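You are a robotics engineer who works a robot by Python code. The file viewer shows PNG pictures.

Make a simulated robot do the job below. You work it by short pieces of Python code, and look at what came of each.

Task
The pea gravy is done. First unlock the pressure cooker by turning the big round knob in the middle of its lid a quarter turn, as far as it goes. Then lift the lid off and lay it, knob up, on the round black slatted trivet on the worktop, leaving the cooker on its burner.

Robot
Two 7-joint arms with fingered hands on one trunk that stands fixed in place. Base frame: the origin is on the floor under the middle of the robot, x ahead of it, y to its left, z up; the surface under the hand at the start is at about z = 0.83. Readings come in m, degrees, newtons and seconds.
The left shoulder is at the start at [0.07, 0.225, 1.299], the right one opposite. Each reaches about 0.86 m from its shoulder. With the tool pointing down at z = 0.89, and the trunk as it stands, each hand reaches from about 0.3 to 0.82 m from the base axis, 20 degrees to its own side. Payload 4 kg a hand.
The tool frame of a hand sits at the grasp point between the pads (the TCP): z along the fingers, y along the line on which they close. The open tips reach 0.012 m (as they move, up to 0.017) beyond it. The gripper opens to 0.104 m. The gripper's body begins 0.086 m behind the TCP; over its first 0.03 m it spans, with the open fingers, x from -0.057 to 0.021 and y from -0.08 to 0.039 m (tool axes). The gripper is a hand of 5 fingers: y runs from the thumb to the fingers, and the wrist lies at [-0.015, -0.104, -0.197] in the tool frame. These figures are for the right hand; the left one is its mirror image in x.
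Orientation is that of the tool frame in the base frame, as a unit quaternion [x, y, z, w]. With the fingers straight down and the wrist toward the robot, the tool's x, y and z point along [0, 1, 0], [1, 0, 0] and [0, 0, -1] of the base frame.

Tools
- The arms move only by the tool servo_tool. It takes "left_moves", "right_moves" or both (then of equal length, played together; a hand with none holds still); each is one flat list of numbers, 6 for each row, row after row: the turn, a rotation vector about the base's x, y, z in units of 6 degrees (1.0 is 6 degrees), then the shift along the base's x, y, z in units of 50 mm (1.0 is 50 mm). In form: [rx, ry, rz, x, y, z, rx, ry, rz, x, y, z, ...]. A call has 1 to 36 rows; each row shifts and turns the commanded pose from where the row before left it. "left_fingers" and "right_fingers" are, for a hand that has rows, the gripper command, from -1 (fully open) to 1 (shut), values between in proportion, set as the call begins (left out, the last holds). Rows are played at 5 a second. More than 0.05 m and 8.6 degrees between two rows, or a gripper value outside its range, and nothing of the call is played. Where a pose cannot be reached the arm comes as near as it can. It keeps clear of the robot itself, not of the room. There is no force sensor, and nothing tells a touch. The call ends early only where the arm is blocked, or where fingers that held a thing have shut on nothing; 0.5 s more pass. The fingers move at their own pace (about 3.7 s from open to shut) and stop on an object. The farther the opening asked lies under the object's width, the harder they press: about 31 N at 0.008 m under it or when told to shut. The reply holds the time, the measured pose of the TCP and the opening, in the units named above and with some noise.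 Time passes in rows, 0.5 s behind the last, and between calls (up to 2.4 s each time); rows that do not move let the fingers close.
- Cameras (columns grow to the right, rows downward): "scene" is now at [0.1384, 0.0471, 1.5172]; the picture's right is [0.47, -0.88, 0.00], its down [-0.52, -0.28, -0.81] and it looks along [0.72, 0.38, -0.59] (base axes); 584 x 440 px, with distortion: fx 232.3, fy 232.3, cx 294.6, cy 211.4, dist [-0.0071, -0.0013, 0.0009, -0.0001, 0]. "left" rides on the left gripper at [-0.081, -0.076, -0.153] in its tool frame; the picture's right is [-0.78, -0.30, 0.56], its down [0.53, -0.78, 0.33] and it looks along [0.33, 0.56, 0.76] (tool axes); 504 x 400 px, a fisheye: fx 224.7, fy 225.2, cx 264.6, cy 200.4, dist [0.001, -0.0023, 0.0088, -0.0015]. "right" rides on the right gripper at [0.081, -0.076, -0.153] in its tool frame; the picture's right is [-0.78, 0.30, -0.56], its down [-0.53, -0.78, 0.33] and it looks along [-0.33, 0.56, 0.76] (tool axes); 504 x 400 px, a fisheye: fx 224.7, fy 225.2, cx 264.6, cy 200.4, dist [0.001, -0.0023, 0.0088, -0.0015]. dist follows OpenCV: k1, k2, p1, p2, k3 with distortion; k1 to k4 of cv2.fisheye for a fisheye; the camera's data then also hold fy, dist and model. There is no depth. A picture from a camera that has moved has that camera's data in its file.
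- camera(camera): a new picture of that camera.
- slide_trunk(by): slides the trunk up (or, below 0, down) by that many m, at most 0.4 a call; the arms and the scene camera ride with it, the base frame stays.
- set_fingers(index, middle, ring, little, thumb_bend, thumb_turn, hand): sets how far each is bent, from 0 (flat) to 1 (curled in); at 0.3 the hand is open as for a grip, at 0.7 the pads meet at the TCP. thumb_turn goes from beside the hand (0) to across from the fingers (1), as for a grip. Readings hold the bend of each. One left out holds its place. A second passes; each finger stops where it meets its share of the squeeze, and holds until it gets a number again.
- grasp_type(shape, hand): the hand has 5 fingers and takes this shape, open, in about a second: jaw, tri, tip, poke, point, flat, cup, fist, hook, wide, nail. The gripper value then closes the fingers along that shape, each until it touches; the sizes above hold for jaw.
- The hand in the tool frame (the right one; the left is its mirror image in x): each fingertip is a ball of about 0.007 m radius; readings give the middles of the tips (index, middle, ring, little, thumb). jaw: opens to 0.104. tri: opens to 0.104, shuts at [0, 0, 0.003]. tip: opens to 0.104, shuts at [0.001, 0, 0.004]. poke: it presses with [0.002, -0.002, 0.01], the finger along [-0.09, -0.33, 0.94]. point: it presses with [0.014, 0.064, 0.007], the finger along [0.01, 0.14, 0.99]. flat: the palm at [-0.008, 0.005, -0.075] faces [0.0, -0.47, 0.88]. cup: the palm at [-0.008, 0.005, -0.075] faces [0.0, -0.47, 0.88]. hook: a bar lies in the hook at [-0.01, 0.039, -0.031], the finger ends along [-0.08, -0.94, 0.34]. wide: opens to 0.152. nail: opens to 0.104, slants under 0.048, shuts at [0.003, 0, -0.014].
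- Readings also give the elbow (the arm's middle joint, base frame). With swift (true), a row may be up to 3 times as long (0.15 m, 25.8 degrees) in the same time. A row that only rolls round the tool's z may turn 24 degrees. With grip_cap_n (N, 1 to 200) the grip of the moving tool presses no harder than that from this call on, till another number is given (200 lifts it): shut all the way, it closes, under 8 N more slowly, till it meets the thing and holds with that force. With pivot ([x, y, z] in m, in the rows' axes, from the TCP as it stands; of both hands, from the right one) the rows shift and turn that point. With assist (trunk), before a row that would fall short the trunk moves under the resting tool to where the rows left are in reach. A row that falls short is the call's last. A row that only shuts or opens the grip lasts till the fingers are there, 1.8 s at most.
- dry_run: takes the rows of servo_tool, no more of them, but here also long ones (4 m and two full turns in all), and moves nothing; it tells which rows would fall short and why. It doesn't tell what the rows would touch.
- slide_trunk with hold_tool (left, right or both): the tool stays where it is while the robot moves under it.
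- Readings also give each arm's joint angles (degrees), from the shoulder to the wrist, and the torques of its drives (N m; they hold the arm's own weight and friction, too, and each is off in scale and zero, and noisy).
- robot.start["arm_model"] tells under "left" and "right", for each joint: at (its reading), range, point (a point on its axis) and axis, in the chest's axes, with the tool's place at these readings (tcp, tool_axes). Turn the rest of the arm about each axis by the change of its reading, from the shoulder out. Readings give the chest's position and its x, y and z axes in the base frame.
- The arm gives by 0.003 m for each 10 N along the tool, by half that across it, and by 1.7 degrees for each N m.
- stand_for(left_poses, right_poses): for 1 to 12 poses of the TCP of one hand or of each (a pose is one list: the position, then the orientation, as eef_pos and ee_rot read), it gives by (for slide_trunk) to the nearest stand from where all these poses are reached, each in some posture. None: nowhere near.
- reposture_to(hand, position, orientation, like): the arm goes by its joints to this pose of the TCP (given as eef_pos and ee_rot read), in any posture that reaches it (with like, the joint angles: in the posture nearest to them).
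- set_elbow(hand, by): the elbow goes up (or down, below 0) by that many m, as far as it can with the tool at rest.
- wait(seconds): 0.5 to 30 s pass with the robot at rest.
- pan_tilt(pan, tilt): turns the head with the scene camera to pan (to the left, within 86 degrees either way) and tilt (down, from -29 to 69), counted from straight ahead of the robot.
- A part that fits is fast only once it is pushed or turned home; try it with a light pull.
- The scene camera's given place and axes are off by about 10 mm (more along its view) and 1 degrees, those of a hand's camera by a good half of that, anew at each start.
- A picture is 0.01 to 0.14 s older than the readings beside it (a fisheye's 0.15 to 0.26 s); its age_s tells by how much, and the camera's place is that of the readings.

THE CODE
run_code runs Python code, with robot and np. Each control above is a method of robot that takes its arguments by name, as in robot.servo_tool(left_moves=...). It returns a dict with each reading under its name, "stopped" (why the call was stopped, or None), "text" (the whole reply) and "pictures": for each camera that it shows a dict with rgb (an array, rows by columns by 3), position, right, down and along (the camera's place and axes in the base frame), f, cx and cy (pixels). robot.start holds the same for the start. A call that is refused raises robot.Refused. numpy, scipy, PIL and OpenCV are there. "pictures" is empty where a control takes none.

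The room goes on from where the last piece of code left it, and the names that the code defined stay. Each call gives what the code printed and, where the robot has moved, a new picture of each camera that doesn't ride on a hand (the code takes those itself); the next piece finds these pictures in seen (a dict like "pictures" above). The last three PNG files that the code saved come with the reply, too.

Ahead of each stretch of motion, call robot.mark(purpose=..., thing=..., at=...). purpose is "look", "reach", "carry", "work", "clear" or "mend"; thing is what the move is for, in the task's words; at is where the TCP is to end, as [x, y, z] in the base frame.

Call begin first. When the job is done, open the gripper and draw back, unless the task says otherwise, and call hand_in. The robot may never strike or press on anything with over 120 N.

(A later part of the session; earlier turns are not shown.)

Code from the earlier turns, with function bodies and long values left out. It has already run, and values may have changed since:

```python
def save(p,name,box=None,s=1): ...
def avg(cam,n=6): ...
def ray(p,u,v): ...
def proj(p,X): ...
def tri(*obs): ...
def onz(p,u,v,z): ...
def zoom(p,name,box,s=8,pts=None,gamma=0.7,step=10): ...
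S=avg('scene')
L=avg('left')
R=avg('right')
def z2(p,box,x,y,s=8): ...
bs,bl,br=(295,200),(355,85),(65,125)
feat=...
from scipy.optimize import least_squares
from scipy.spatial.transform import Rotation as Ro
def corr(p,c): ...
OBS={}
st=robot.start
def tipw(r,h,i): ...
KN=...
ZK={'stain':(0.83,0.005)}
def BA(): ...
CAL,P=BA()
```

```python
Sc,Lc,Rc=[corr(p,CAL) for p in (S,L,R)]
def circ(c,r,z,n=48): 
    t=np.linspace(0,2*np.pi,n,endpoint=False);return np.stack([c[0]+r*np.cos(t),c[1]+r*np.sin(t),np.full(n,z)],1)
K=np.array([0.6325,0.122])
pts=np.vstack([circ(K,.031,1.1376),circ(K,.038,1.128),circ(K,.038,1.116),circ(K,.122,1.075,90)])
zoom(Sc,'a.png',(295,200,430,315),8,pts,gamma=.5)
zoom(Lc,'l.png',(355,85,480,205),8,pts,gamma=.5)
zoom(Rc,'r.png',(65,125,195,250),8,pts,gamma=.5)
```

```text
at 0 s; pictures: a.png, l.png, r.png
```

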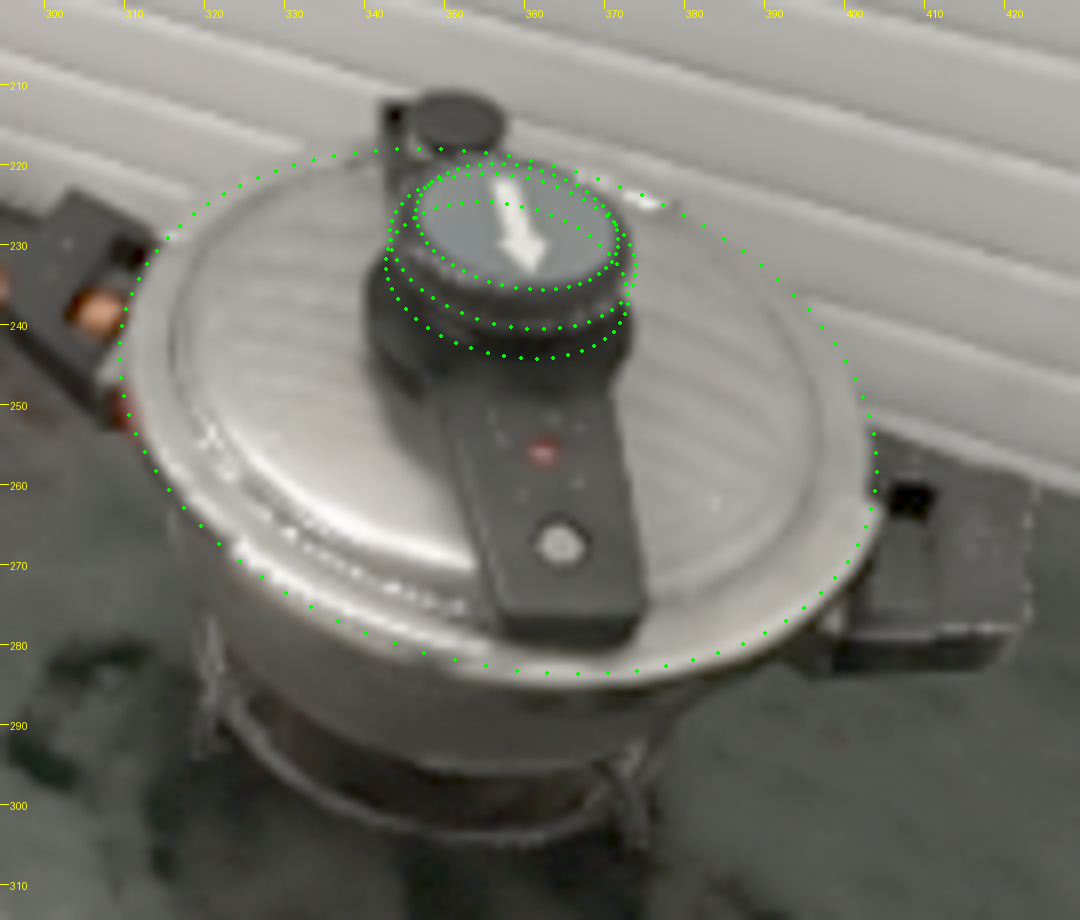

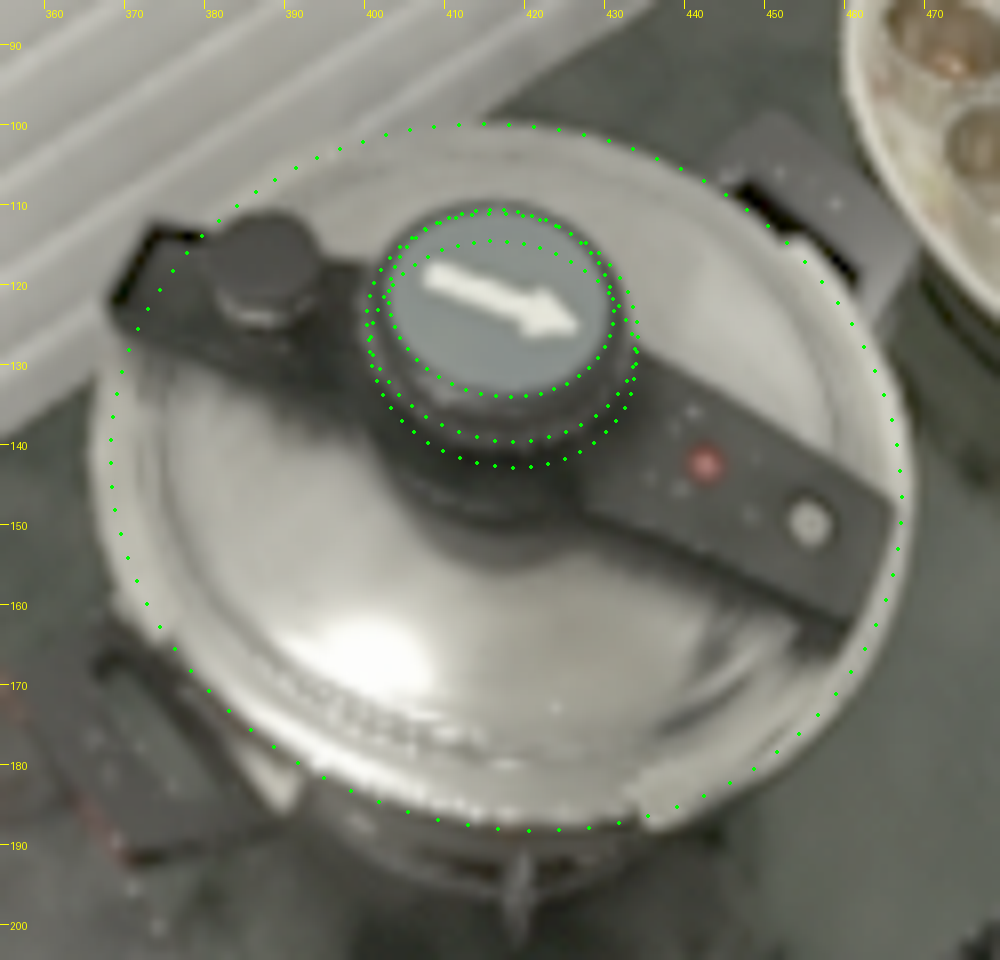

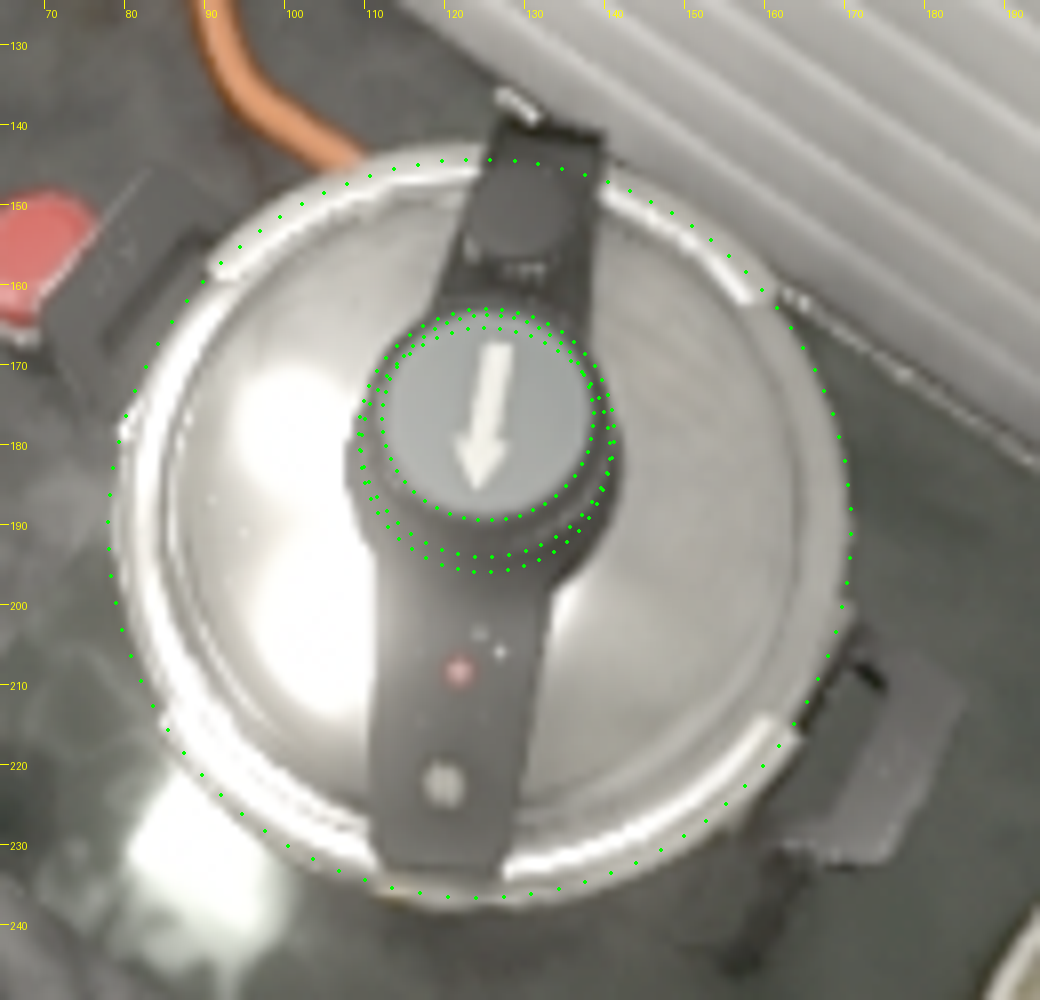

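```python
T=P['triv'].copy()
pts=np.vstack([circ(T,.088,T[2]),circ(T,.125,T[2],90)])
zoom(Sc,'a.png',(170,235,305,370),7,pts);zoom(Lc,'l.png',(305,195,430,330),7,pts);zoom(Rc,'r.png',(0,135,100,270),7,pts)
R0=Ro.from_matrix(np.array([[0,1,0],[1,0,0],[0,0,-1.]]).T)
def Rphi(phi): return Ro.from_euler('z',phi,degrees=True)*R0
def row(p0,r0,p1,r1): return list((r1*r0.inv()).as_rotvec(degrees=True)/6)+list((np.array(p1)-p0)/.05)
def rows(poses):
    out=[]
    for a,b in zip(poses[:-1],poses[1:]): out+=row(*a,*b)
    return [float(x) for x in out]
def cur(r,h='left'): return np.array(r[h+'_eef_pos']),Ro.from_quat(r[h+'_ee_rot'])
def G(phi,z,c=None,off=(0.005,0,0)):
    c=K if c is None else c
    r=Rphi(phi);return np.array([c[0],c[1],z])-r.apply(off),r
for ph in (-100,-110,-120):
    p0,r0=cur(st)
    ps=[(p0,r0)]+[(p0+(G(ph,1.2)[0]-p0)*s,Rphi(ph*s)) for s in np.linspace(0,1,15)[1:]]+[G(ph,1.125)]+[G(ph+a,1.125) for a in (15,30,45,60,75,92)]+[G(ph+92,1.2),G(ph+92,1.2,T),G(ph+92,.9,T)]
    print(ph,robot.dry_run(left_moves=rows(ps))['text'])
```

```text
-100 left hand would fall short: row 13, 14, 15, 16, 17, 18, 21, 22 (row 13: joint 1, 2 at its end (1 is at the shoulder); short by 0.019 m and 5.0 degrees; another posture of the arm reaches the last pose; with assist the robot looks for a place from which the rows are in reach)
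left fingertips at the last pose, as now bent (base frame): [[0.524, 0.408, 0.898], [0.527, 0.425, 0.897], [0.53, 0.442, 0.901], [0.529, 0.457, 0.92], [0.409, 0.43, 0.899]]
-110 left hand would fall short: row 12, 13, 14, 15, 16, 17, 18, 19 (row 12: joint 1, 2 at its end (1 is at the shoulder); short by 0.005 m and 1.0 degrees; another posture of the arm reaches the last pose; with assist the robot looks for a place from which the rows are in reach)
left fingertips at the last pose, as now bent (base frame): [[0.519, 0.399, 0.898], [0.526, 0.415, 0.897], [0.532, 0.431, 0.901], [0.534, 0.446, 0.92], [0.41, 0.441, 0.899]]
-120 left hand would fall short: row 12, 13, 14, 15, 16, 17, 18, 19 (row 12: joint 1, 2 at its end (1 is at the shoulder); short by 0.019 m and 6.0 degrees; another posture of the arm reaches the last pose; with assist the robot looks for a place from which the rows are in reach)
left fingertips at the last pose, as now bent (base frame): [[0.515, 0.39, 0.898], [0.523, 0.405, 0.897], [0.532, 0.419, 0.901], [0.537, 0.434, 0.92], [0.414, 0.45, 0.899]]
at 0 s; pictures: scene, a.png, l.png, r.png
```

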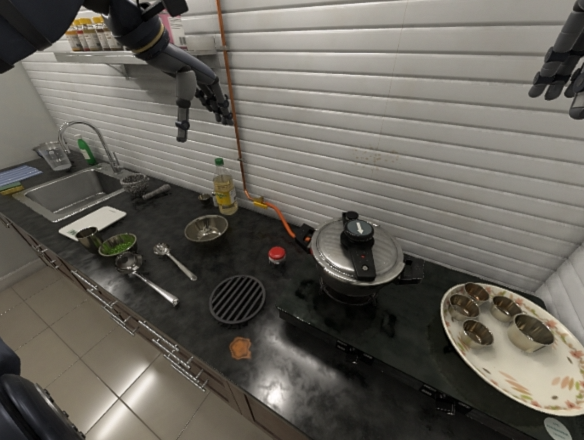

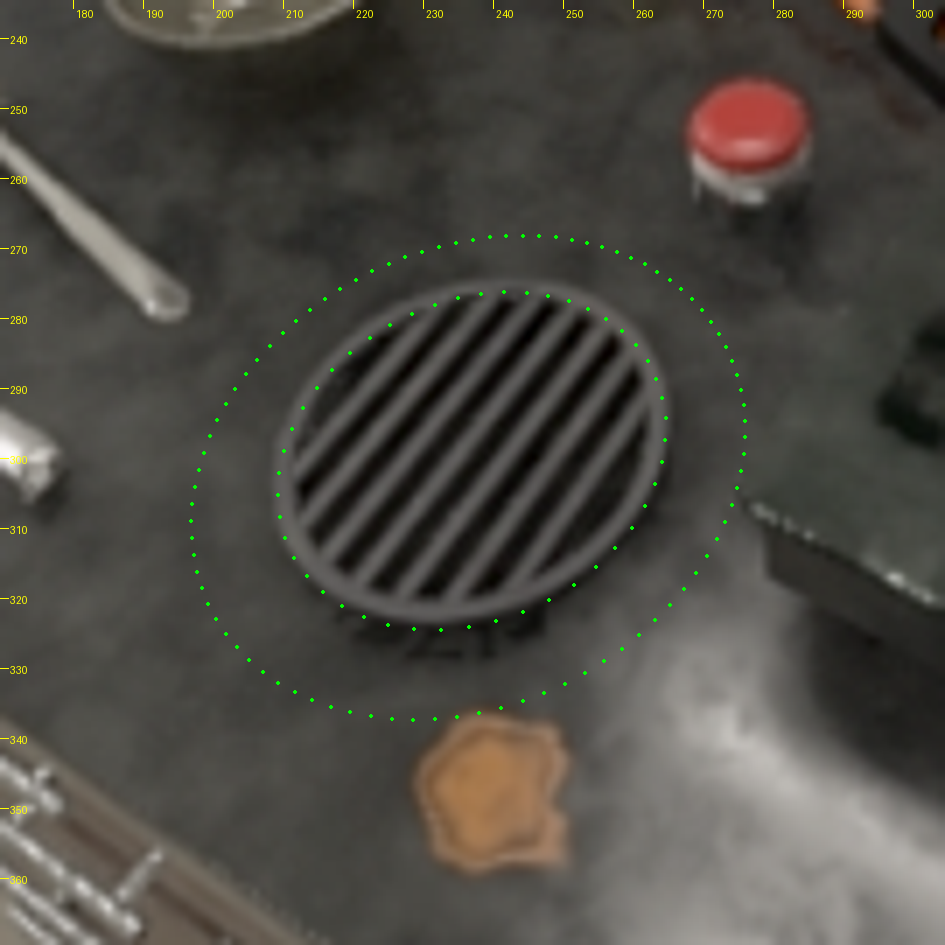

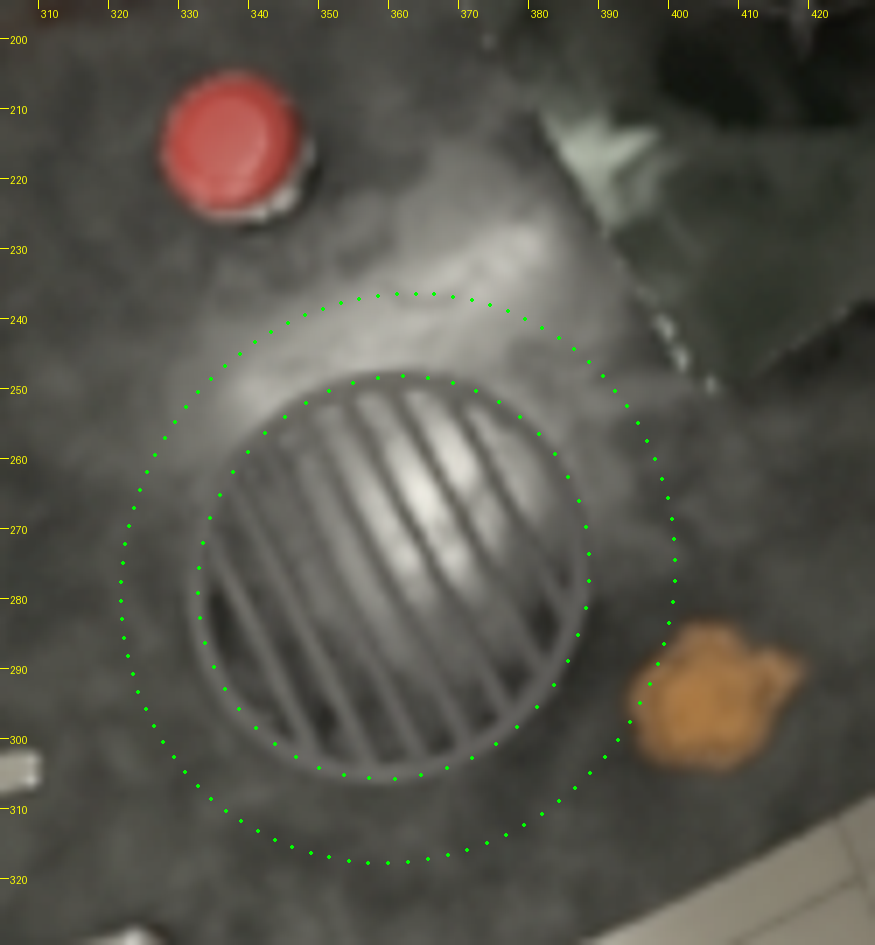

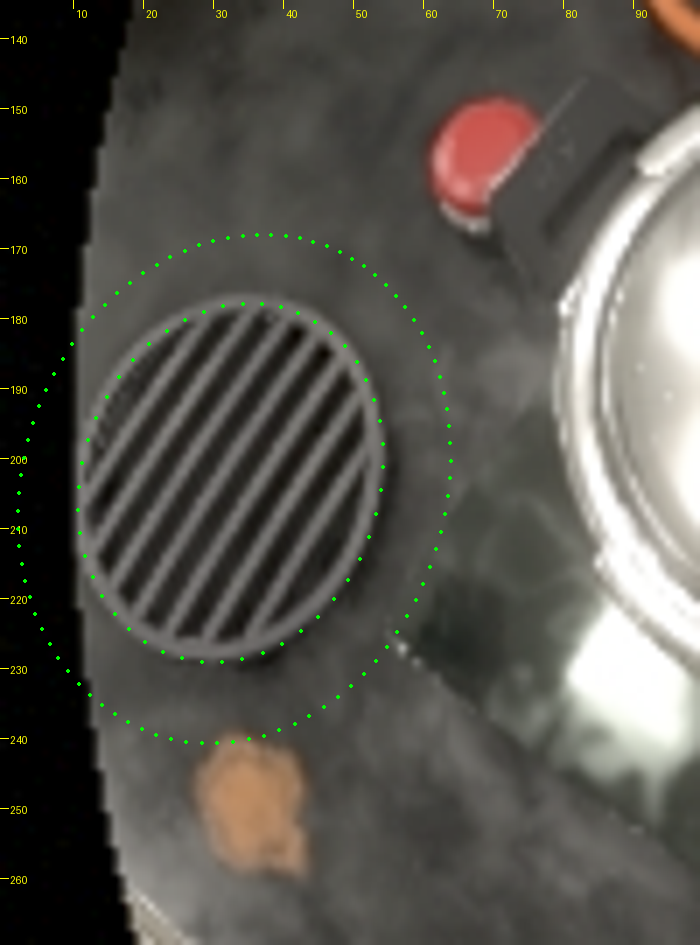

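```python
print('hob corner',tri(z2(Sc,(195,235),568,503,7),z2(Lc,(315,195),745,455,8),z2(Rc,(0,135),385,632,7)))
print('hob left edge',onz(*z2(Lc,(315,195),545,145,8),0.94),onz(*z2(Rc,(30,40),585,577,6),0.94))
print('wall',onz(*z2(Rc,(30,40),450,475,6),0.83))
AM=st['arm_model']
def FK(q,h='left',chest=np.array([0,0,1.299])):
    m=AM[h];Rr=np.eye(3);t=np.zeros(3);pts=[]
    for i in range(7):
        pt=np.array(m['point'][i]);ax=np.array(m['axis'][i]);ax/=np.linalg.norm(ax)
        pts.append(Rr@pt+t+chest)
        Ri=Ro.from_rotvec(ax*np.radians(q[i]-m['at'][i])).as_matrix()
        t=t+Rr@(pt-Ri@pt);Rr=Rr@Ri
    return Rr@m['tcp']+t+chest,Ro.from_matrix(Rr@np.array(m['tool_axes']).T),np.array(pts)
def IK(p,r,q0,h='left',chest=np.array([0,0,1.299]),w=1e-5):
    rg=np.array(AM[h]['range']);q0=np.clip(q0,rg[:,0]+1,rg[:,1]-1)
    def f(q):
        a,b,_=FK(q,h,chest);return np.concatenate([a-p,0.3*(b*r.inv()).as_rotvec(),w*(q-q0)])
    s=least_squares(f,q0,bounds=(rg[:,0],rg[:,1]));return s.x,np.linalg.norm(s.fun[:6])
rng=np.random.default_rng(0);rg=np.array(AM['left']['range'])
np.set_printoptions(suppress=True,linewidth=200)
for ph in (-100,-110):
    print(ph)
    out=[]
    for i in range(30):
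        q,e=IK(*G(ph,1.125),rng.uniform(rg[:,0],rg[:,1]))
        if e<1e-3: out.append(q)
    for q in sorted(out,key=lambda q:q[0]): print(q.round(0),FK(q)[2][3].round(3),np.minimum(q-rg[:,0],rg[:,1]-q).min().round(0))
```

```text
hob corner (array([0.4575, 0.2738, 0.9267]), [0.0026, 0.0027, 0.0024])
hob left edge [0.57807125 0.2811218  0.94      ] [0.83213638 0.25952075 0.94      ]
wall [0.89811902 0.43183532 0.83      ]
-100
[  67.    5.  -10.   53.   54. -115.  -74.] [0.381 0.248 1.189] 0.0
[  67.    5.  -10.   53. -126.  115.  105.] [0.381 0.248 1.189] 0.0
[  67.    5.  -10.   53. -126.  115.  105.] [0.381 0.248 1.189] 0.0
[  69.   10.  -22.   53.   67. -110.  -71.] [0.381 0.274 1.198] 5.0
[  69.   11.  -25.   53.   70. -108.  -71.] [0.38  0.281 1.201] 7.0
[  73.   16.  -39.   53.   83. -102.  -69.] [0.38  0.306 1.218] 13.0
[ 95.  25. -95.  53. -49.  80. 104.] [0.376 0.348 1.321] 35.0
[ 95.  25. -96.  53. -48.  79. 104.] [0.376 0.347 1.323] 36.0
[ 104.  -23.  118.   53.  -84. -102. -124.] [0.374 0.112 1.365] 0.0
[104. -23. 118.  53.  96. 102.  56.] [0.374 0.112 1.365] 0.0
[104. -23. 118.  53.  96. 102.  56.] [0.374 0.112 1.365] 0.0
[ 107.  -21.  127.   53.  -91.  -98. -124.] [0.373 0.121 1.38 ] 2.0
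[ 112.   16. -143.   53.   -3.   71.   85.] [0.373 0.303 1.407] 4.0
[ 113.   14. -147.   53.    1.   70.   83.] [0.372 0.296 1.412] 0.0
[ 113.  -15.  147.   53. -109.  -89. -122.] [0.372 0.151 1.412] 0.0
[113. -15. 147.  53.  71.  89.  58.] [0.372 0.151 1.412] 0.0
[113. -15. 147.  53.  71.  89.  58.] [0.372 0.151 1.412] 0.0
-110
[  72.    6.  -19.   44.   63. -115.  -84.] [0.388 0.255 1.216] 0.0
[  72.    6.  -19.   44. -117.  115.   96.] [0.388 0.255 1.216] 0.0
[  72.    6.  -19.   44.   63. -115.  -84.] [0.388 0.255 1.216] 0.0
[ 80.  17. -56.  44. -82. 101.  99.] [0.387 0.306 1.257] 14.0
[  81.   18.  -59.   44.  101. -100.  -81.] [0.387 0.309 1.262] 15.0
[ 86.  20. -72.  44. -68.  95.  97.] [0.387 0.317 1.281] 20.0
[ 91.  21. -87.  44. 125. -90. -85.] [0.386 0.322 1.306] 25.0
[ 93. -22.  92.  44. 117. 115.  55.] [0.383 0.119 1.314] 0.0
[ 93. -22.  92.  44. 117. 115.  55.] [0.383 0.119 1.314] 0.0
[ 95.  20. -97.  44. -46.  88.  92.] [0.385 0.321 1.322] 27.0
[  98.   20. -107.   44.  -37.   85.   90.] [0.385 0.318 1.338] 30.0
[104. -19. 123.  44.  89. 104.  52.] [0.381 0.134 1.364] 4.0
[110. -13. 147.  44.  67.  95.  54.] [0.38  0.162 1.394] 0.0
at 0 s; pictures: none, as the robot has not moved
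```

```python
PH0=-106
qs=np.array(st['left_joint angles'])
hov=G(PH0,1.195)
qh,e=IK(*hov,np.array([92,20,-65,48,108,-103,-80.]));print(qh.round(1),e)
for s in np.linspace(0,1,11):
    a,b,pts=FK(qs+(qh-qs)*s);print(round(s,1),a.round(3),b.apply([0,0,1]).round(2),pts[3].round(3),pts[5].round(3))
q=qh
for ps in [G(PH0,1.125)]+[G(PH0+a,1.125) for a in (15,30,45,60,75,92)]+[G(PH0+92,1.2),G(PH0+92,1.2,T),G(PH0+92,1.05,T),G(PH0+92,.9,T)]:
    q,e=IK(*ps,q);print(q.round(0),round(e,4),FK(q)[2][3].round(3))
```

```text
[  89.9   19.   -64.8   44.   108.7 -100.   -74.7] 1.3171896332547785e-07
0.0 [0.476 0.41  1.384] [ 0. -0. -1.] [0.107 0.517 1.449] [0.372 0.425 1.582]
0.1 [0.458 0.483 1.357] [-0.   -0.1  -0.99] [0.084 0.54  1.399] [0.354 0.516 1.552]
0.2 [0.449 0.526 1.308] [-0.01 -0.22 -0.98] [0.08  0.552 1.344] [0.348 0.587 1.498]
0.3 [0.455 0.538 1.25 ] [-0.04 -0.32 -0.95] [0.094 0.554 1.291] [0.361 0.629 1.431]
0.4 [0.477 0.518 1.195] [-0.08 -0.4  -0.91] [0.126 0.546 1.245] [0.397 0.639 1.365]
0.5 [0.51  0.471 1.153] [-0.13 -0.43 -0.89] [0.171 0.527 1.212] [0.451 0.618 1.311]
0.6 [0.546 0.406 1.13 ] [-0.18 -0.42 -0.89] [0.224 0.499 1.197] [0.515 0.568 1.281]
0.7 [0.579 0.331 1.126] [-0.2  -0.37 -0.91] [0.278 0.462 1.201] [0.577 0.496 1.277]
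0.8 [0.604 0.254 1.138] [-0.19 -0.27 -0.94] [0.327 0.418 1.223] [0.628 0.409 1.298]
0.9 [0.62  0.184 1.162] [-0.12 -0.14 -0.98] [0.365 0.369 1.26 ] [0.66  0.314 1.339]
1.0 [0.628 0.123 1.195] [ 0. -0. -1.] [0.388 0.315 1.307] [0.671 0.22  1.392]
[ 83.  21. -66.  48. 107. -94. -77.] 0.0 [0.384 0.325 1.269]
[ 81.  27. -66.  60. 104. -84. -60.] 0.0 [0.37  0.357 1.259]
[ 79.  32. -66.  70.  99. -76. -42.] 0.0 [0.357 0.382 1.254]
[ 79.  35. -68.  78.  91. -69. -22.] 0.0 [0.347 0.399 1.253]
[ 79.  37. -69.  85.  80. -66.  -0.] 0.0 [0.342 0.407 1.254]
[ 80.  37. -71.  90.  69. -68.  21.] 0.0 [0.342 0.407 1.255]
[ 80.  35. -72.  93.  58. -75.  43.] 0.0 [0.348 0.398 1.256]
[ 87.  33. -69.  91.  63. -82.  40.] 0.0 [0.356 0.39  1.293]
[ 87.  90. -69. 111.  92. -70.   8.] 0.0 [0.088 0.555 1.305]
[ 74.  92. -84. 113.  80. -44.  10.] 0.0 [0.078 0.555 1.299]
[ 58.  82. -92. 102.  62. -22.  22.] 0.0 [0.123 0.549 1.265]
at 0 s; pictures: none, as the robot has not moved
```

```python
hov=G(PH0,1.24)
qh,e=IK(*hov,np.array([100,18,-75,44,118,-103,-80.]));print(qh.round(1),e)
for s in np.linspace(0,1,11):
    a,b,pts=FK(qs+(qh-qs)*s);tp=a+b.apply(st['left_fingertips']);print(round(s,1),a.round(3),tp[1].round(3),tp[4].round(3),pts[3].round(3),pts[5].round(3))
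```

```text
[  98.1   17.7  -75.    38.9  118.7 -100.7  -75.8] 2.0985188022478818e-07
0.0 [0.476 0.41  1.384] [0.535 0.42  1.381] [0.418 0.409 1.383] [0.107 0.517 1.449] [0.372 0.425 1.582]
0.1 [0.457 0.483 1.356] [0.515 0.495 1.351] [0.399 0.482 1.355] [0.083 0.54  1.398] [0.353 0.521 1.551]
0.2 [0.448 0.526 1.307] [0.506 0.533 1.3  ] [0.389 0.527 1.305] [0.079 0.552 1.342] [0.347 0.594 1.494]
0.3 [0.455 0.533 1.249] [0.515 0.533 1.243] [0.398 0.541 1.247] [0.096 0.554 1.289] [0.363 0.636 1.425]
0.4 [0.48  0.508 1.197] [0.538 0.498 1.193] [0.424 0.525 1.192] [0.131 0.545 1.245] [0.403 0.643 1.358]
0.5 [0.515 0.457 1.161] [0.57  0.434 1.16 ] [0.465 0.485 1.151] [0.18  0.525 1.216] [0.462 0.617 1.308]
0.6 [0.552 0.389 1.145] [0.6   0.354 1.149] [0.511 0.427 1.131] [0.235 0.496 1.207] [0.529 0.563 1.284]
0.7 [0.584 0.313 1.148] [0.62  0.267 1.157] [0.555 0.361 1.131] [0.29  0.458 1.219] [0.592 0.487 1.289]
0.8 [0.606 0.24  1.168] [0.629 0.186 1.176] [0.593 0.294 1.151] [0.338 0.412 1.249] [0.64  0.4   1.321]
0.9 [0.62  0.175 1.199] [0.628 0.117 1.204] [0.622 0.232 1.187] [0.371 0.361 1.295] [0.667 0.308 1.373]
1.0 [0.628 0.123 1.24 ] [0.622 0.064 1.237] [0.644 0.179 1.238] [0.386 0.307 1.35 ] [0.671 0.22  1.437]
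at 0 s; pictures: none, as the robot has not moved
```

```python
hov=G(PH0,1.225)
qh,e=IK(*hov,np.array([97,18,-72,42,115,-102,-76.]))
robot.mark(purpose='reach',thing='big round knob of the pressure cooker lid',at=[float(x) for x in G(PH0,1.125)[0]])
def show(r):
    print(r['stopped'],r['t'])
    for k in ['left_eef_pos','left_gripper_width','left_bend','left_fingertips','left_joint angles','left_joint torques','chest position']: print(k,r[k])
    print('rot',(Ro.from_quat(r['left_ee_rot'])*R0.inv()).as_euler('zyx',degrees=True).round(2))
try:
    r=robot.reposture_to(hand='left',position=[float(x) for x in hov[0]],orientation=[float(x) for x in hov[1].as_quat()],like=[float(x) for x in qh])
    show(r)
    L1=avg('left');L1['cam']=1;save(L1,'l.png',s=2)
except robot.Refused as ex: print('refused',ex)
```

```text
None 4.2
left_eef_pos [0.628, 0.1234, 1.2244]
left_gripper_width 0.1034
left_bend [0.3, 0.3, 0.3, 0.3, 0.3, 0.97]
left_fingertips [[-0.0059, 0.0579, 0.003], [0.0108, 0.0585, 0.0032], [0.0278, 0.0598, 0.0005], [0.0433, 0.0571, -0.0186], [-0.0001, -0.0582, 0.0019]]
left_joint angles [95.3, 18.3, -70.9, 40.9, 114.9, -100.4, -75.4]
left_joint torques [20.33, -1.55, 4.58, 2.34, 0.92, 0.5, 0.06]
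chest position [-0.0, 0.0002, 1.2991]
rot [-106.1    -0.1    -0.13]
at 4 s; pictures: scene, l.png
```

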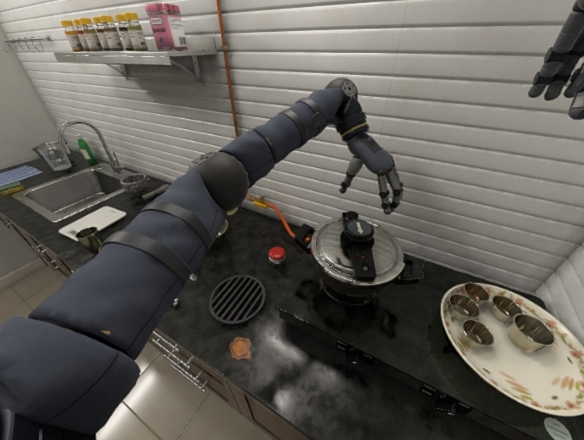

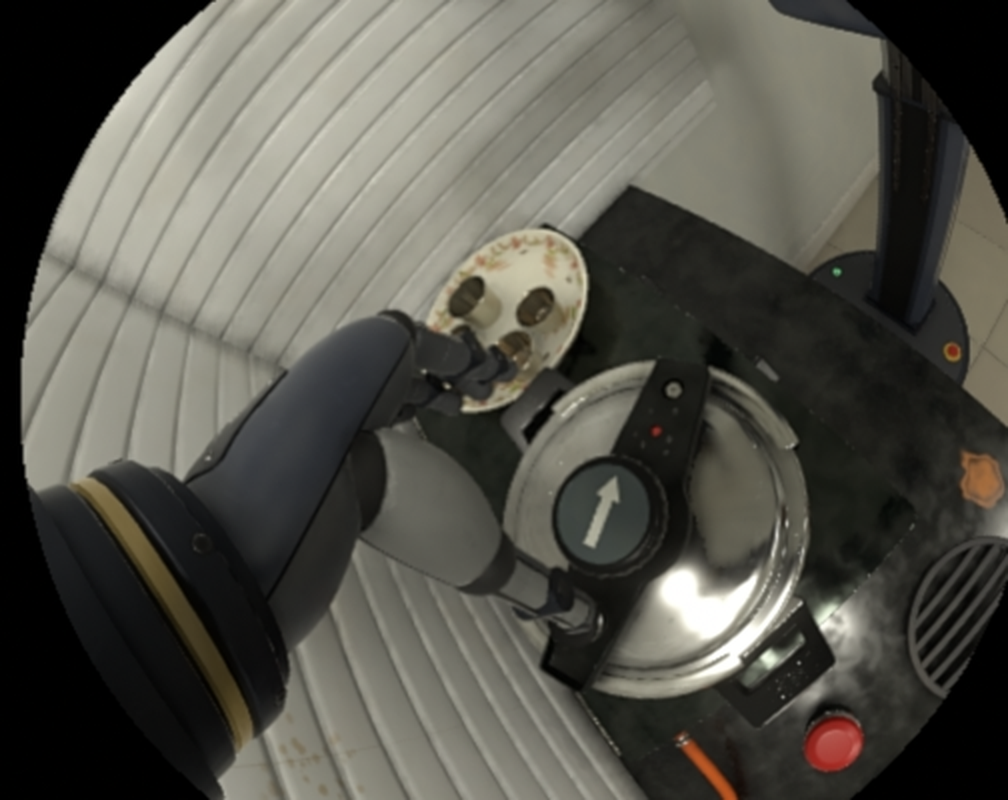

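```python
r1=r
S1=avg('scene');S1['cam']=0;R1=avg('right');R1['cam']=2
zoom(L1,'l.png',(245,170,385,310),8,np.array([P[k] for k in ['tip','tail','red','silver','top','valve']]),gamma=.45)
zoom(corr(L1,CAL),'l2.png',(380,210,504,400),6,np.array([P[k] for k in P]),gamma=.6)
tips=np.array([tipw(r1,'left',i) for i in range(5)])
zoom(corr(S1,CAL),'a.png',(320,130,420,260),8,tips)
```

```text
at 4 s; pictures: l.png, l2.png, a.png
```

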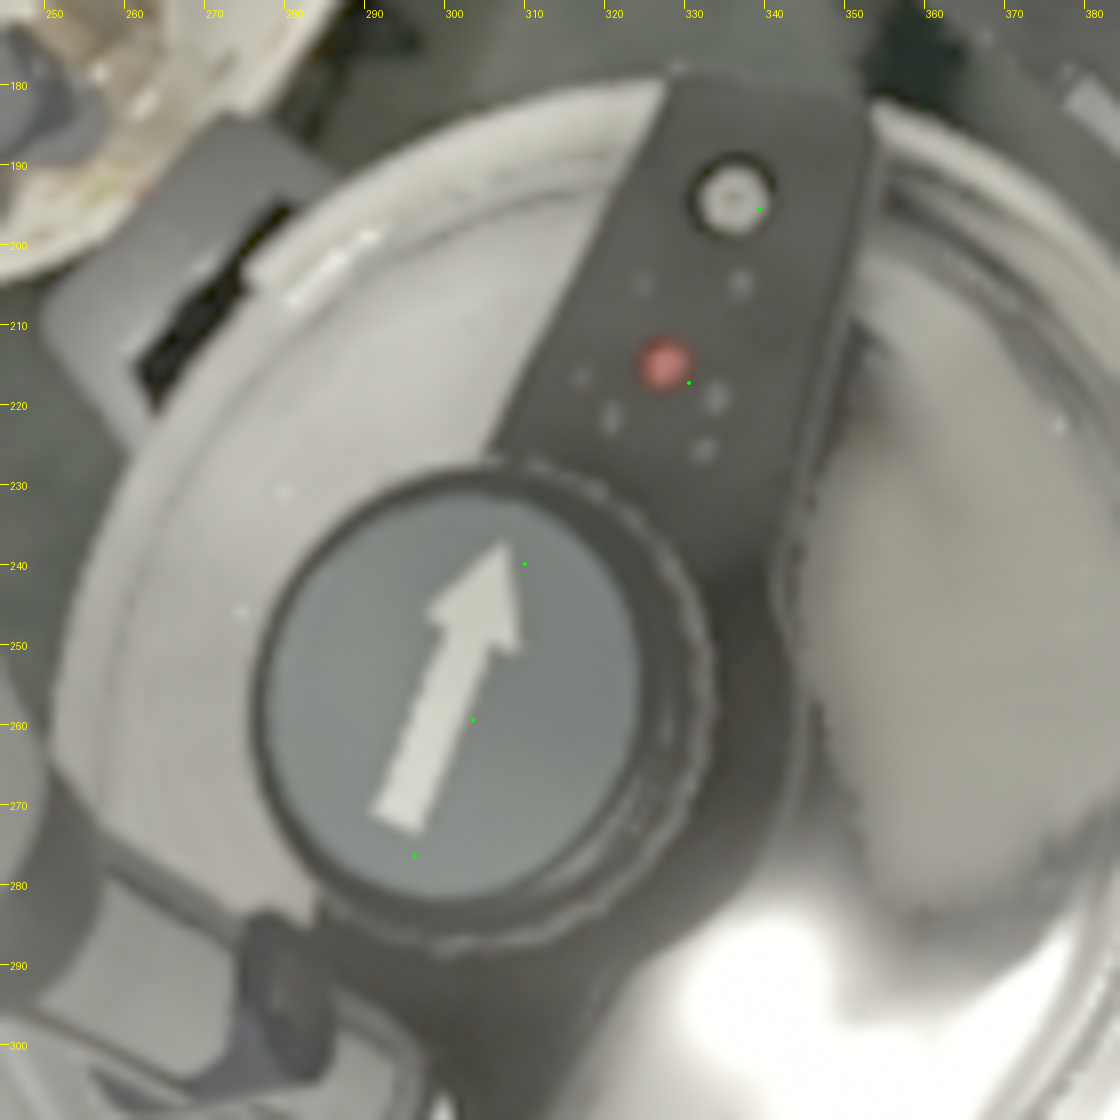

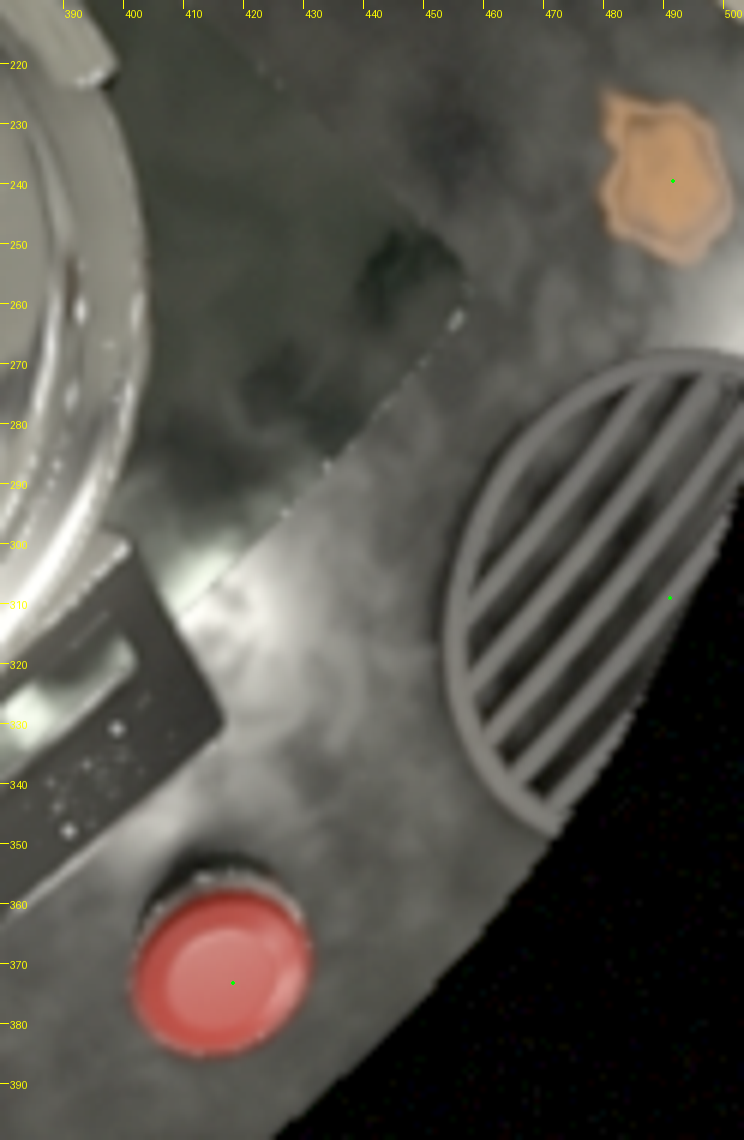

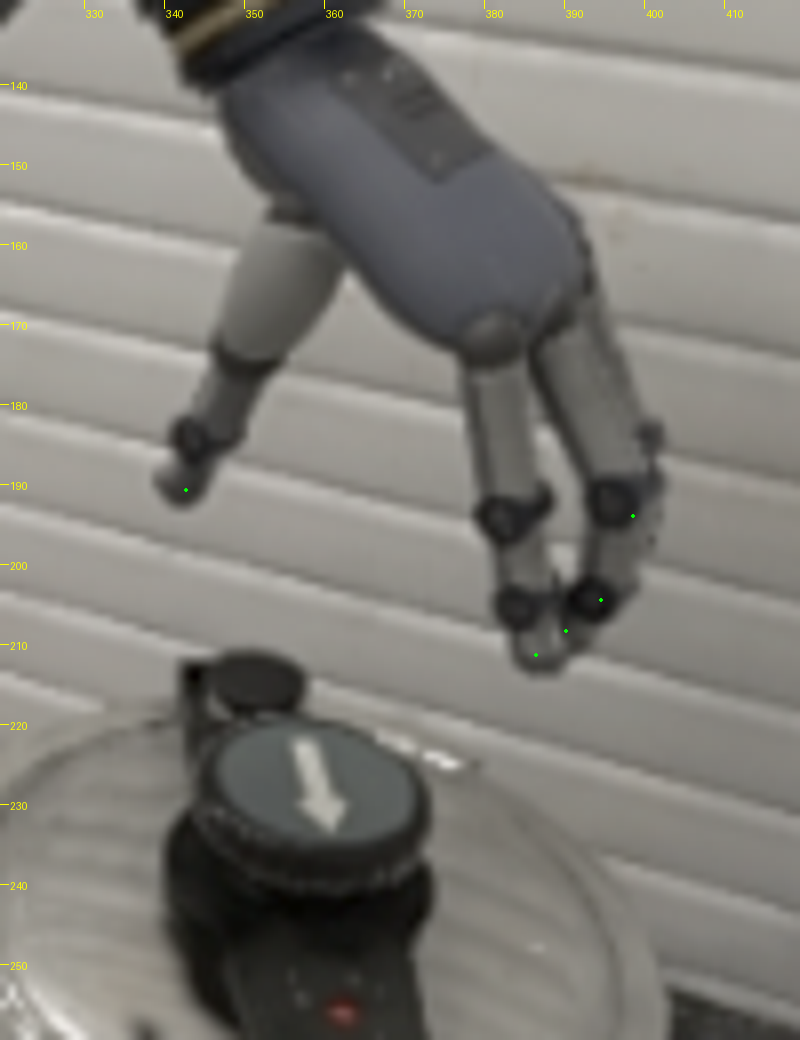

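```python
b=(245,170)
OBS['tip'].append(z2(L1,b,505,541));OBS['tail'].append(z2(L1,b,396,823));OBS['red'].append(z2(L1,b,664,364));OBS['silver'].append(z2(L1,b,733,199));OBS['top'].append(z2(L1,b,455,696))
OBS['stain'].append(z2(L1,(380,210),664,177,6));OBS['cap'].append(z2(L1,(380,210),222,975,6))
KN+=[(tipw(r1,'left',4),z2(S1,(320,130),181,484)),(tipw(r1,'left',0),z2(S1,(320,130),538,651))]
CAL,P=BA()
K=(P['top'][:2]+(P['tip'][:2]+P['tail'][:2])/2)/2;ZT=P['top'][2];print(K,ZT)
pts=np.vstack([circ(K,.031,ZT),circ(K,.036,ZT-.004),circ(K,.037,ZT-.012),circ(K,.042,1.10)])
zoom(corr(L1,CAL),'l.png',(265,215,355,305),11,pts,gamma=.45)
zoom(corr(S1,CAL),'a.png',(335,205,385,255),18,pts,gamma=.45)
zoom(corr(L,CAL),'l2.png',(390,100,445,160),16,pts,gamma=.45)
```

```text
cost 18.20262154993359 151
[[ 0.0073 -0.0048  0.0207  0.0045 -0.003  -0.0044]
 [-0.0005  0.0025 -0.0045 -0.0025  0.0036 -0.0063]
 [ 0.0044  0.0071  0.0056 -0.0067  0.0082 -0.009 ]]
tip [0.6133 0.1094 1.1366] [0.001  0.0009 0.0021] [[-0.0, -0.2], [-0.1, 0.3], [0.3, 0.0], [0.0, -0.1]]
tail [0.6531 0.1308 1.1379] [0.0013 0.001  0.0022] [[0.0, 0.0], [0.2, -0.0], [0.1, -0.1], [0.1, 0.0]]
red [0.5787 0.0913 1.1003] [0.0009 0.0009 0.0021] [[0.1, -0.0], [-0.0, -0.1], [0.2, -0.1], [0.3, -0.0]]
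silver [0.5494 0.0774 1.0965] [0.0009 0.0009 0.002 ] [[0.1, 0.1], [-0.3, -0.1], [0.3, -0.2], [0.3, -0.2]]
top [0.6343 0.1215 1.1363] [0.0012 0.001  0.0022] [[-0.3, 0.2], [-0.0, 0.1], [0.2, -0.3], [-0.0, -0.2]]
valve [0.6969 0.1566 1.1233] [0.0023 0.0013 0.0029] [[0.1, -0.1], [-0.4, -0.1], [-0.1, 0.7]]
stain [0.3537 0.3248 0.8304] [0.0013 0.0013 0.0036] [[-0.0, -0.1], [0.1, -0.1], [-0.3, 0.4], [-0.1, 0.2]]
triv [0.4679 0.4264 0.8392] [0.0019 0.0025 0.0059] [[0.4, 0.1], [-0.1, 0.0], [-0.3, 0.0]]
cap [0.6646 0.3969 0.8905] [0.002  0.0025 0.0052] [[-0.0, 0.2], [0.3, -0.2], [-0.1, 0.1], [0.1, 0.3]]
yel [0.8443 0.5927 0.9307] [0.0069 0.0059 0.0089] [[0.2, 0.5], [0.2, -0.1], [-0.3, -1.1]]
b1 [ 0.6935 -0.186   1.005 ] [0.0045 0.0028 0.0055] [[-0.1, -0.0], [0.1, 0.1]]
b2 [ 0.6329 -0.1557  1.0067] [0.0039 0.0025 0.0052] [[-0.2, -0.1], [0.3, 0.2]]
b3 [ 0.5734 -0.1794  1.0062] [0.0032 0.0024 0.0047] [[-0.0, -0.0], [0.0, 0.0]]
b5 [ 0.6253 -0.2792  1.0219] [0.0044 0.0037 0.0053] [[-0.2, -0.0], [0.3, 0.2]]
m1 [ 0.5173 -0.2041  0.9709] [0.0032 0.0027 0.0052] [[0.1, 0.0], [-0.1, -0.1]]
m2 [ 0.702  -0.3491  0.9782] [0.0058 0.005  0.0066] [[0.1, 0.0], [-0.1, -0.1]]
m3 [ 0.7368 -0.2914  0.9815] [0.0059 0.0044 0.0066] [[-0.0, -0.0], [0.1, 0.1]]
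[[-0.3, 0.1], [-0.3, -0.7], [-0.0, -0.3], [0.5, -1.0], [0.2, 0.2], [-0.3, -0.1], [1.9, -0.4], [-1.4, 1.2], [-1.1, 1.1], [-0.7, 1.0], [-1.2, -0.3], [-1.8, -0.1], [-0.9, 0.6], [0.1, 0.5], [-0.9, 0.5]]
[0.63375443 0.12077323] 1.1362607481677554
at 4 s; pictures: l.png, a.png, l2.png
```

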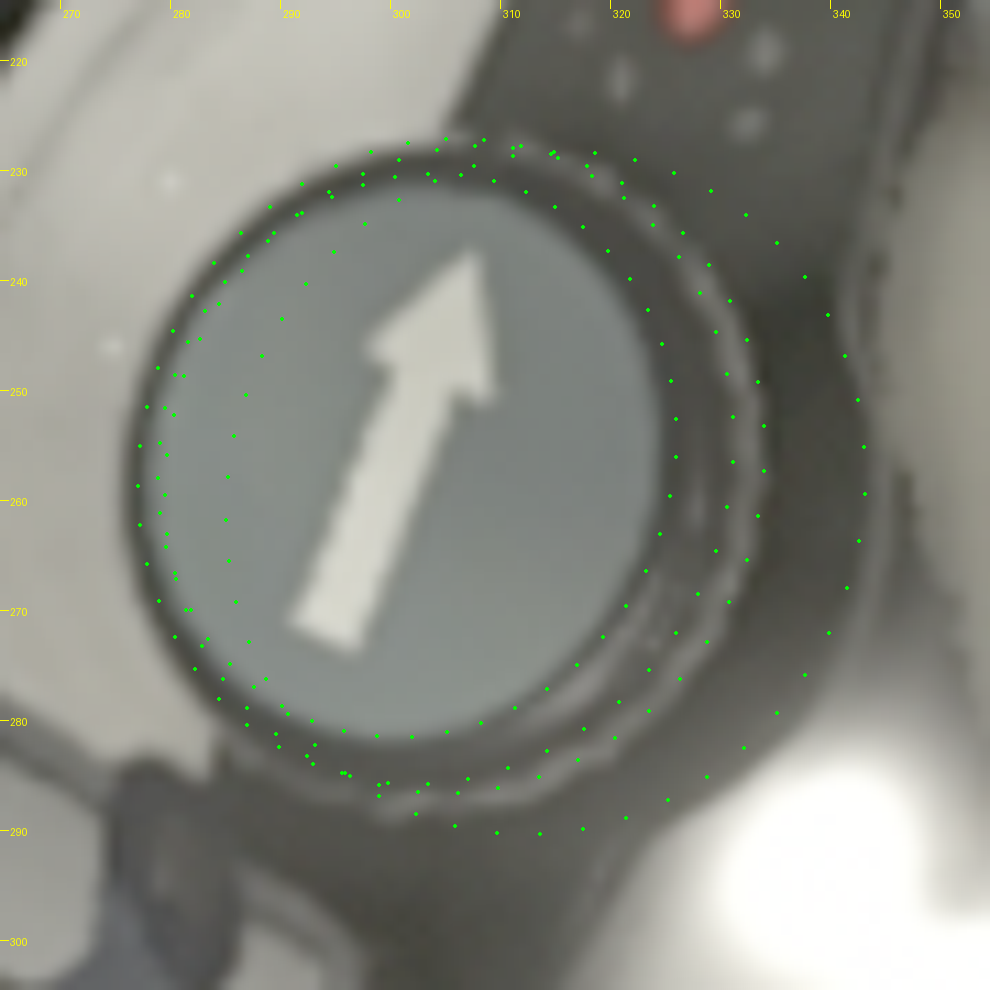

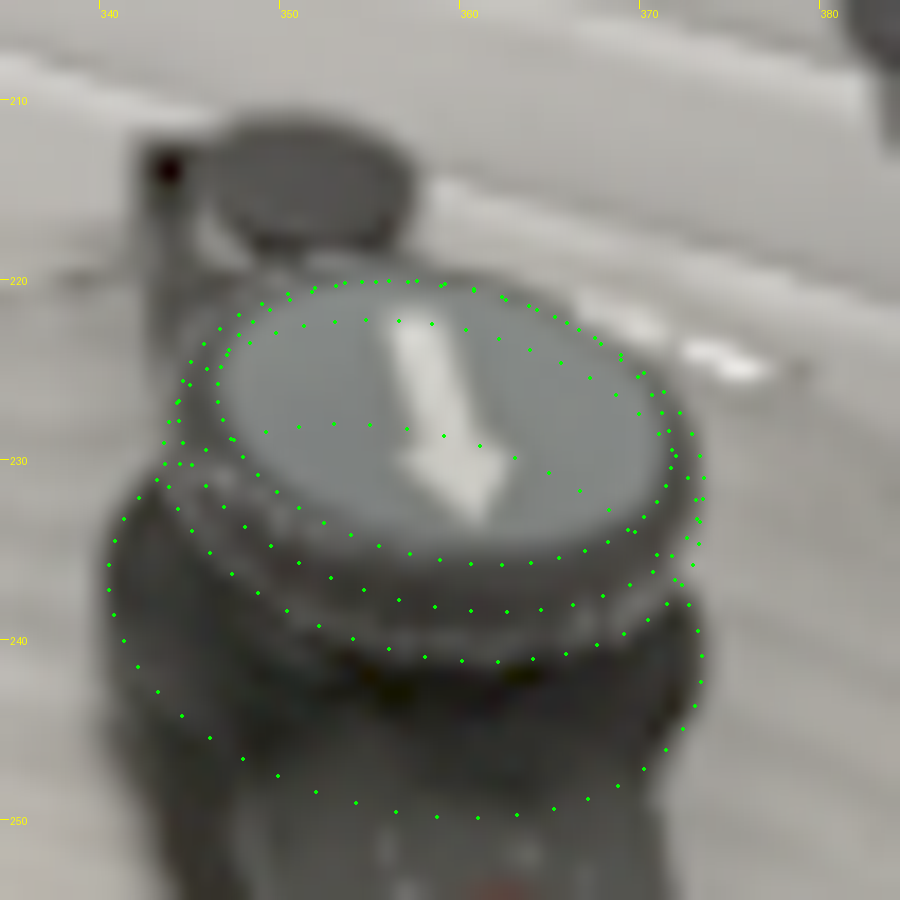

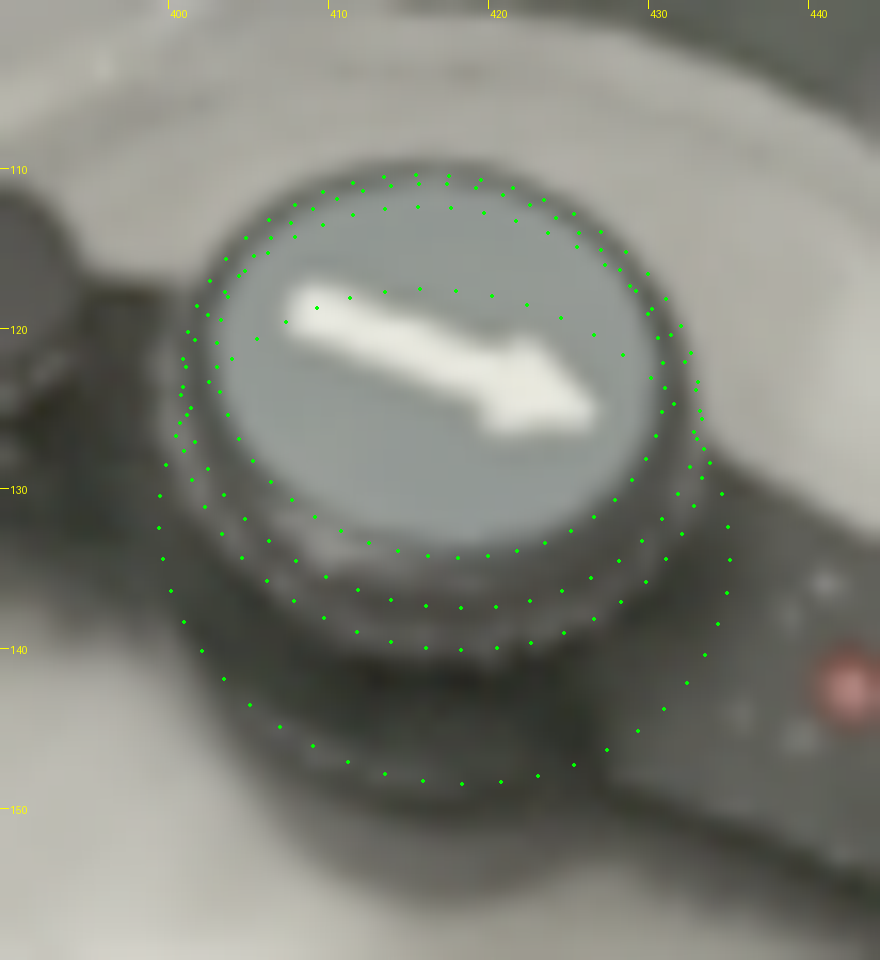

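```python
K=np.array([0.6342,0.1205])
def sm(n):
    s=np.linspace(0,1,n+1);return (1-np.cos(np.pi*s))/2
def line(a,b,n):
    rv=(b[1]*a[1].inv()).as_rotvec()
    return [(a[0]+(b[0]-a[0])*s,Ro.from_rotvec(rv*s)*a[1]) for s in sm(n)]
ZG=1.129
g0=G(PH0,ZG)
ps=line(hov,g0,7)
print(robot.dry_run(left_moves=rows(ps+[G(PH0+a,ZG) for a in (15,30,45,60,75,95)]+[G(PH0+95,1.2),G(PH0+95,1.2,T),G(PH0+95,1.05,T),G(PH0+95,.9,T)]))['text'])
robot.mark(purpose='reach',thing='big round knob of the pressure cooker lid',at=[float(x) for x in g0[0]])
r=robot.servo_tool(left_moves=rows(ps),left_fingers=-0.77);show(r)
r2=r;L2=avg('left');L2['cam']=1;S2=avg('scene');S2['cam']=0;R2=avg('right');R2['cam']=2
pts=np.vstack([circ(K,.031,ZT)]+[P[k][None] for k in ['tip','tail','red','silver']])
zoom(corr(L2,CAL),'l.png',(210,120,410,330),5,pts,gamma=.6)
zoom(corr(S2,CAL),'a.png',(305,170,425,290),8,pts,gamma=.6)
zoom(corr(R2,CAL),'r.png',(65,125,195,250),8,pts,gamma=.6)
```

```text
every row is in reach
left fingertips at the last pose, as now bent (base frame): [[0.524, 0.407, 0.897], [0.528, 0.423, 0.896], [0.532, 0.44, 0.9], [0.532, 0.455, 0.919], [0.41, 0.435, 0.898]]
None 6.1
left_eef_pos [0.6299, 0.1211, 1.1285]
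left_gripper_width 0.0911
left_bend [0.35, 0.35, 0.35, 0.34, 0.35, 0.98]
left_fingertips [[-0.0068, 0.053, 0.0037], [0.0115, 0.0528, 0.0036], [0.0274, 0.0542, -0.0003], [0.0435, 0.0548, -0.0167], [0.0001, -0.0534, 0.0033]]
left_joint angles [85.0, 20.9, -70.2, 46.9, 110.9, -93.0, -78.0]
left_joint torques [20.64, -1.82, 4.94, 2.21, 0.83, 0.44, 0.01]
chest position [-0.0001, 0.0001, 1.2991]
rot [-106.1    -0.08   -0.24]
at 6 s; pictures: scene, l.png, a.png, r.png
```

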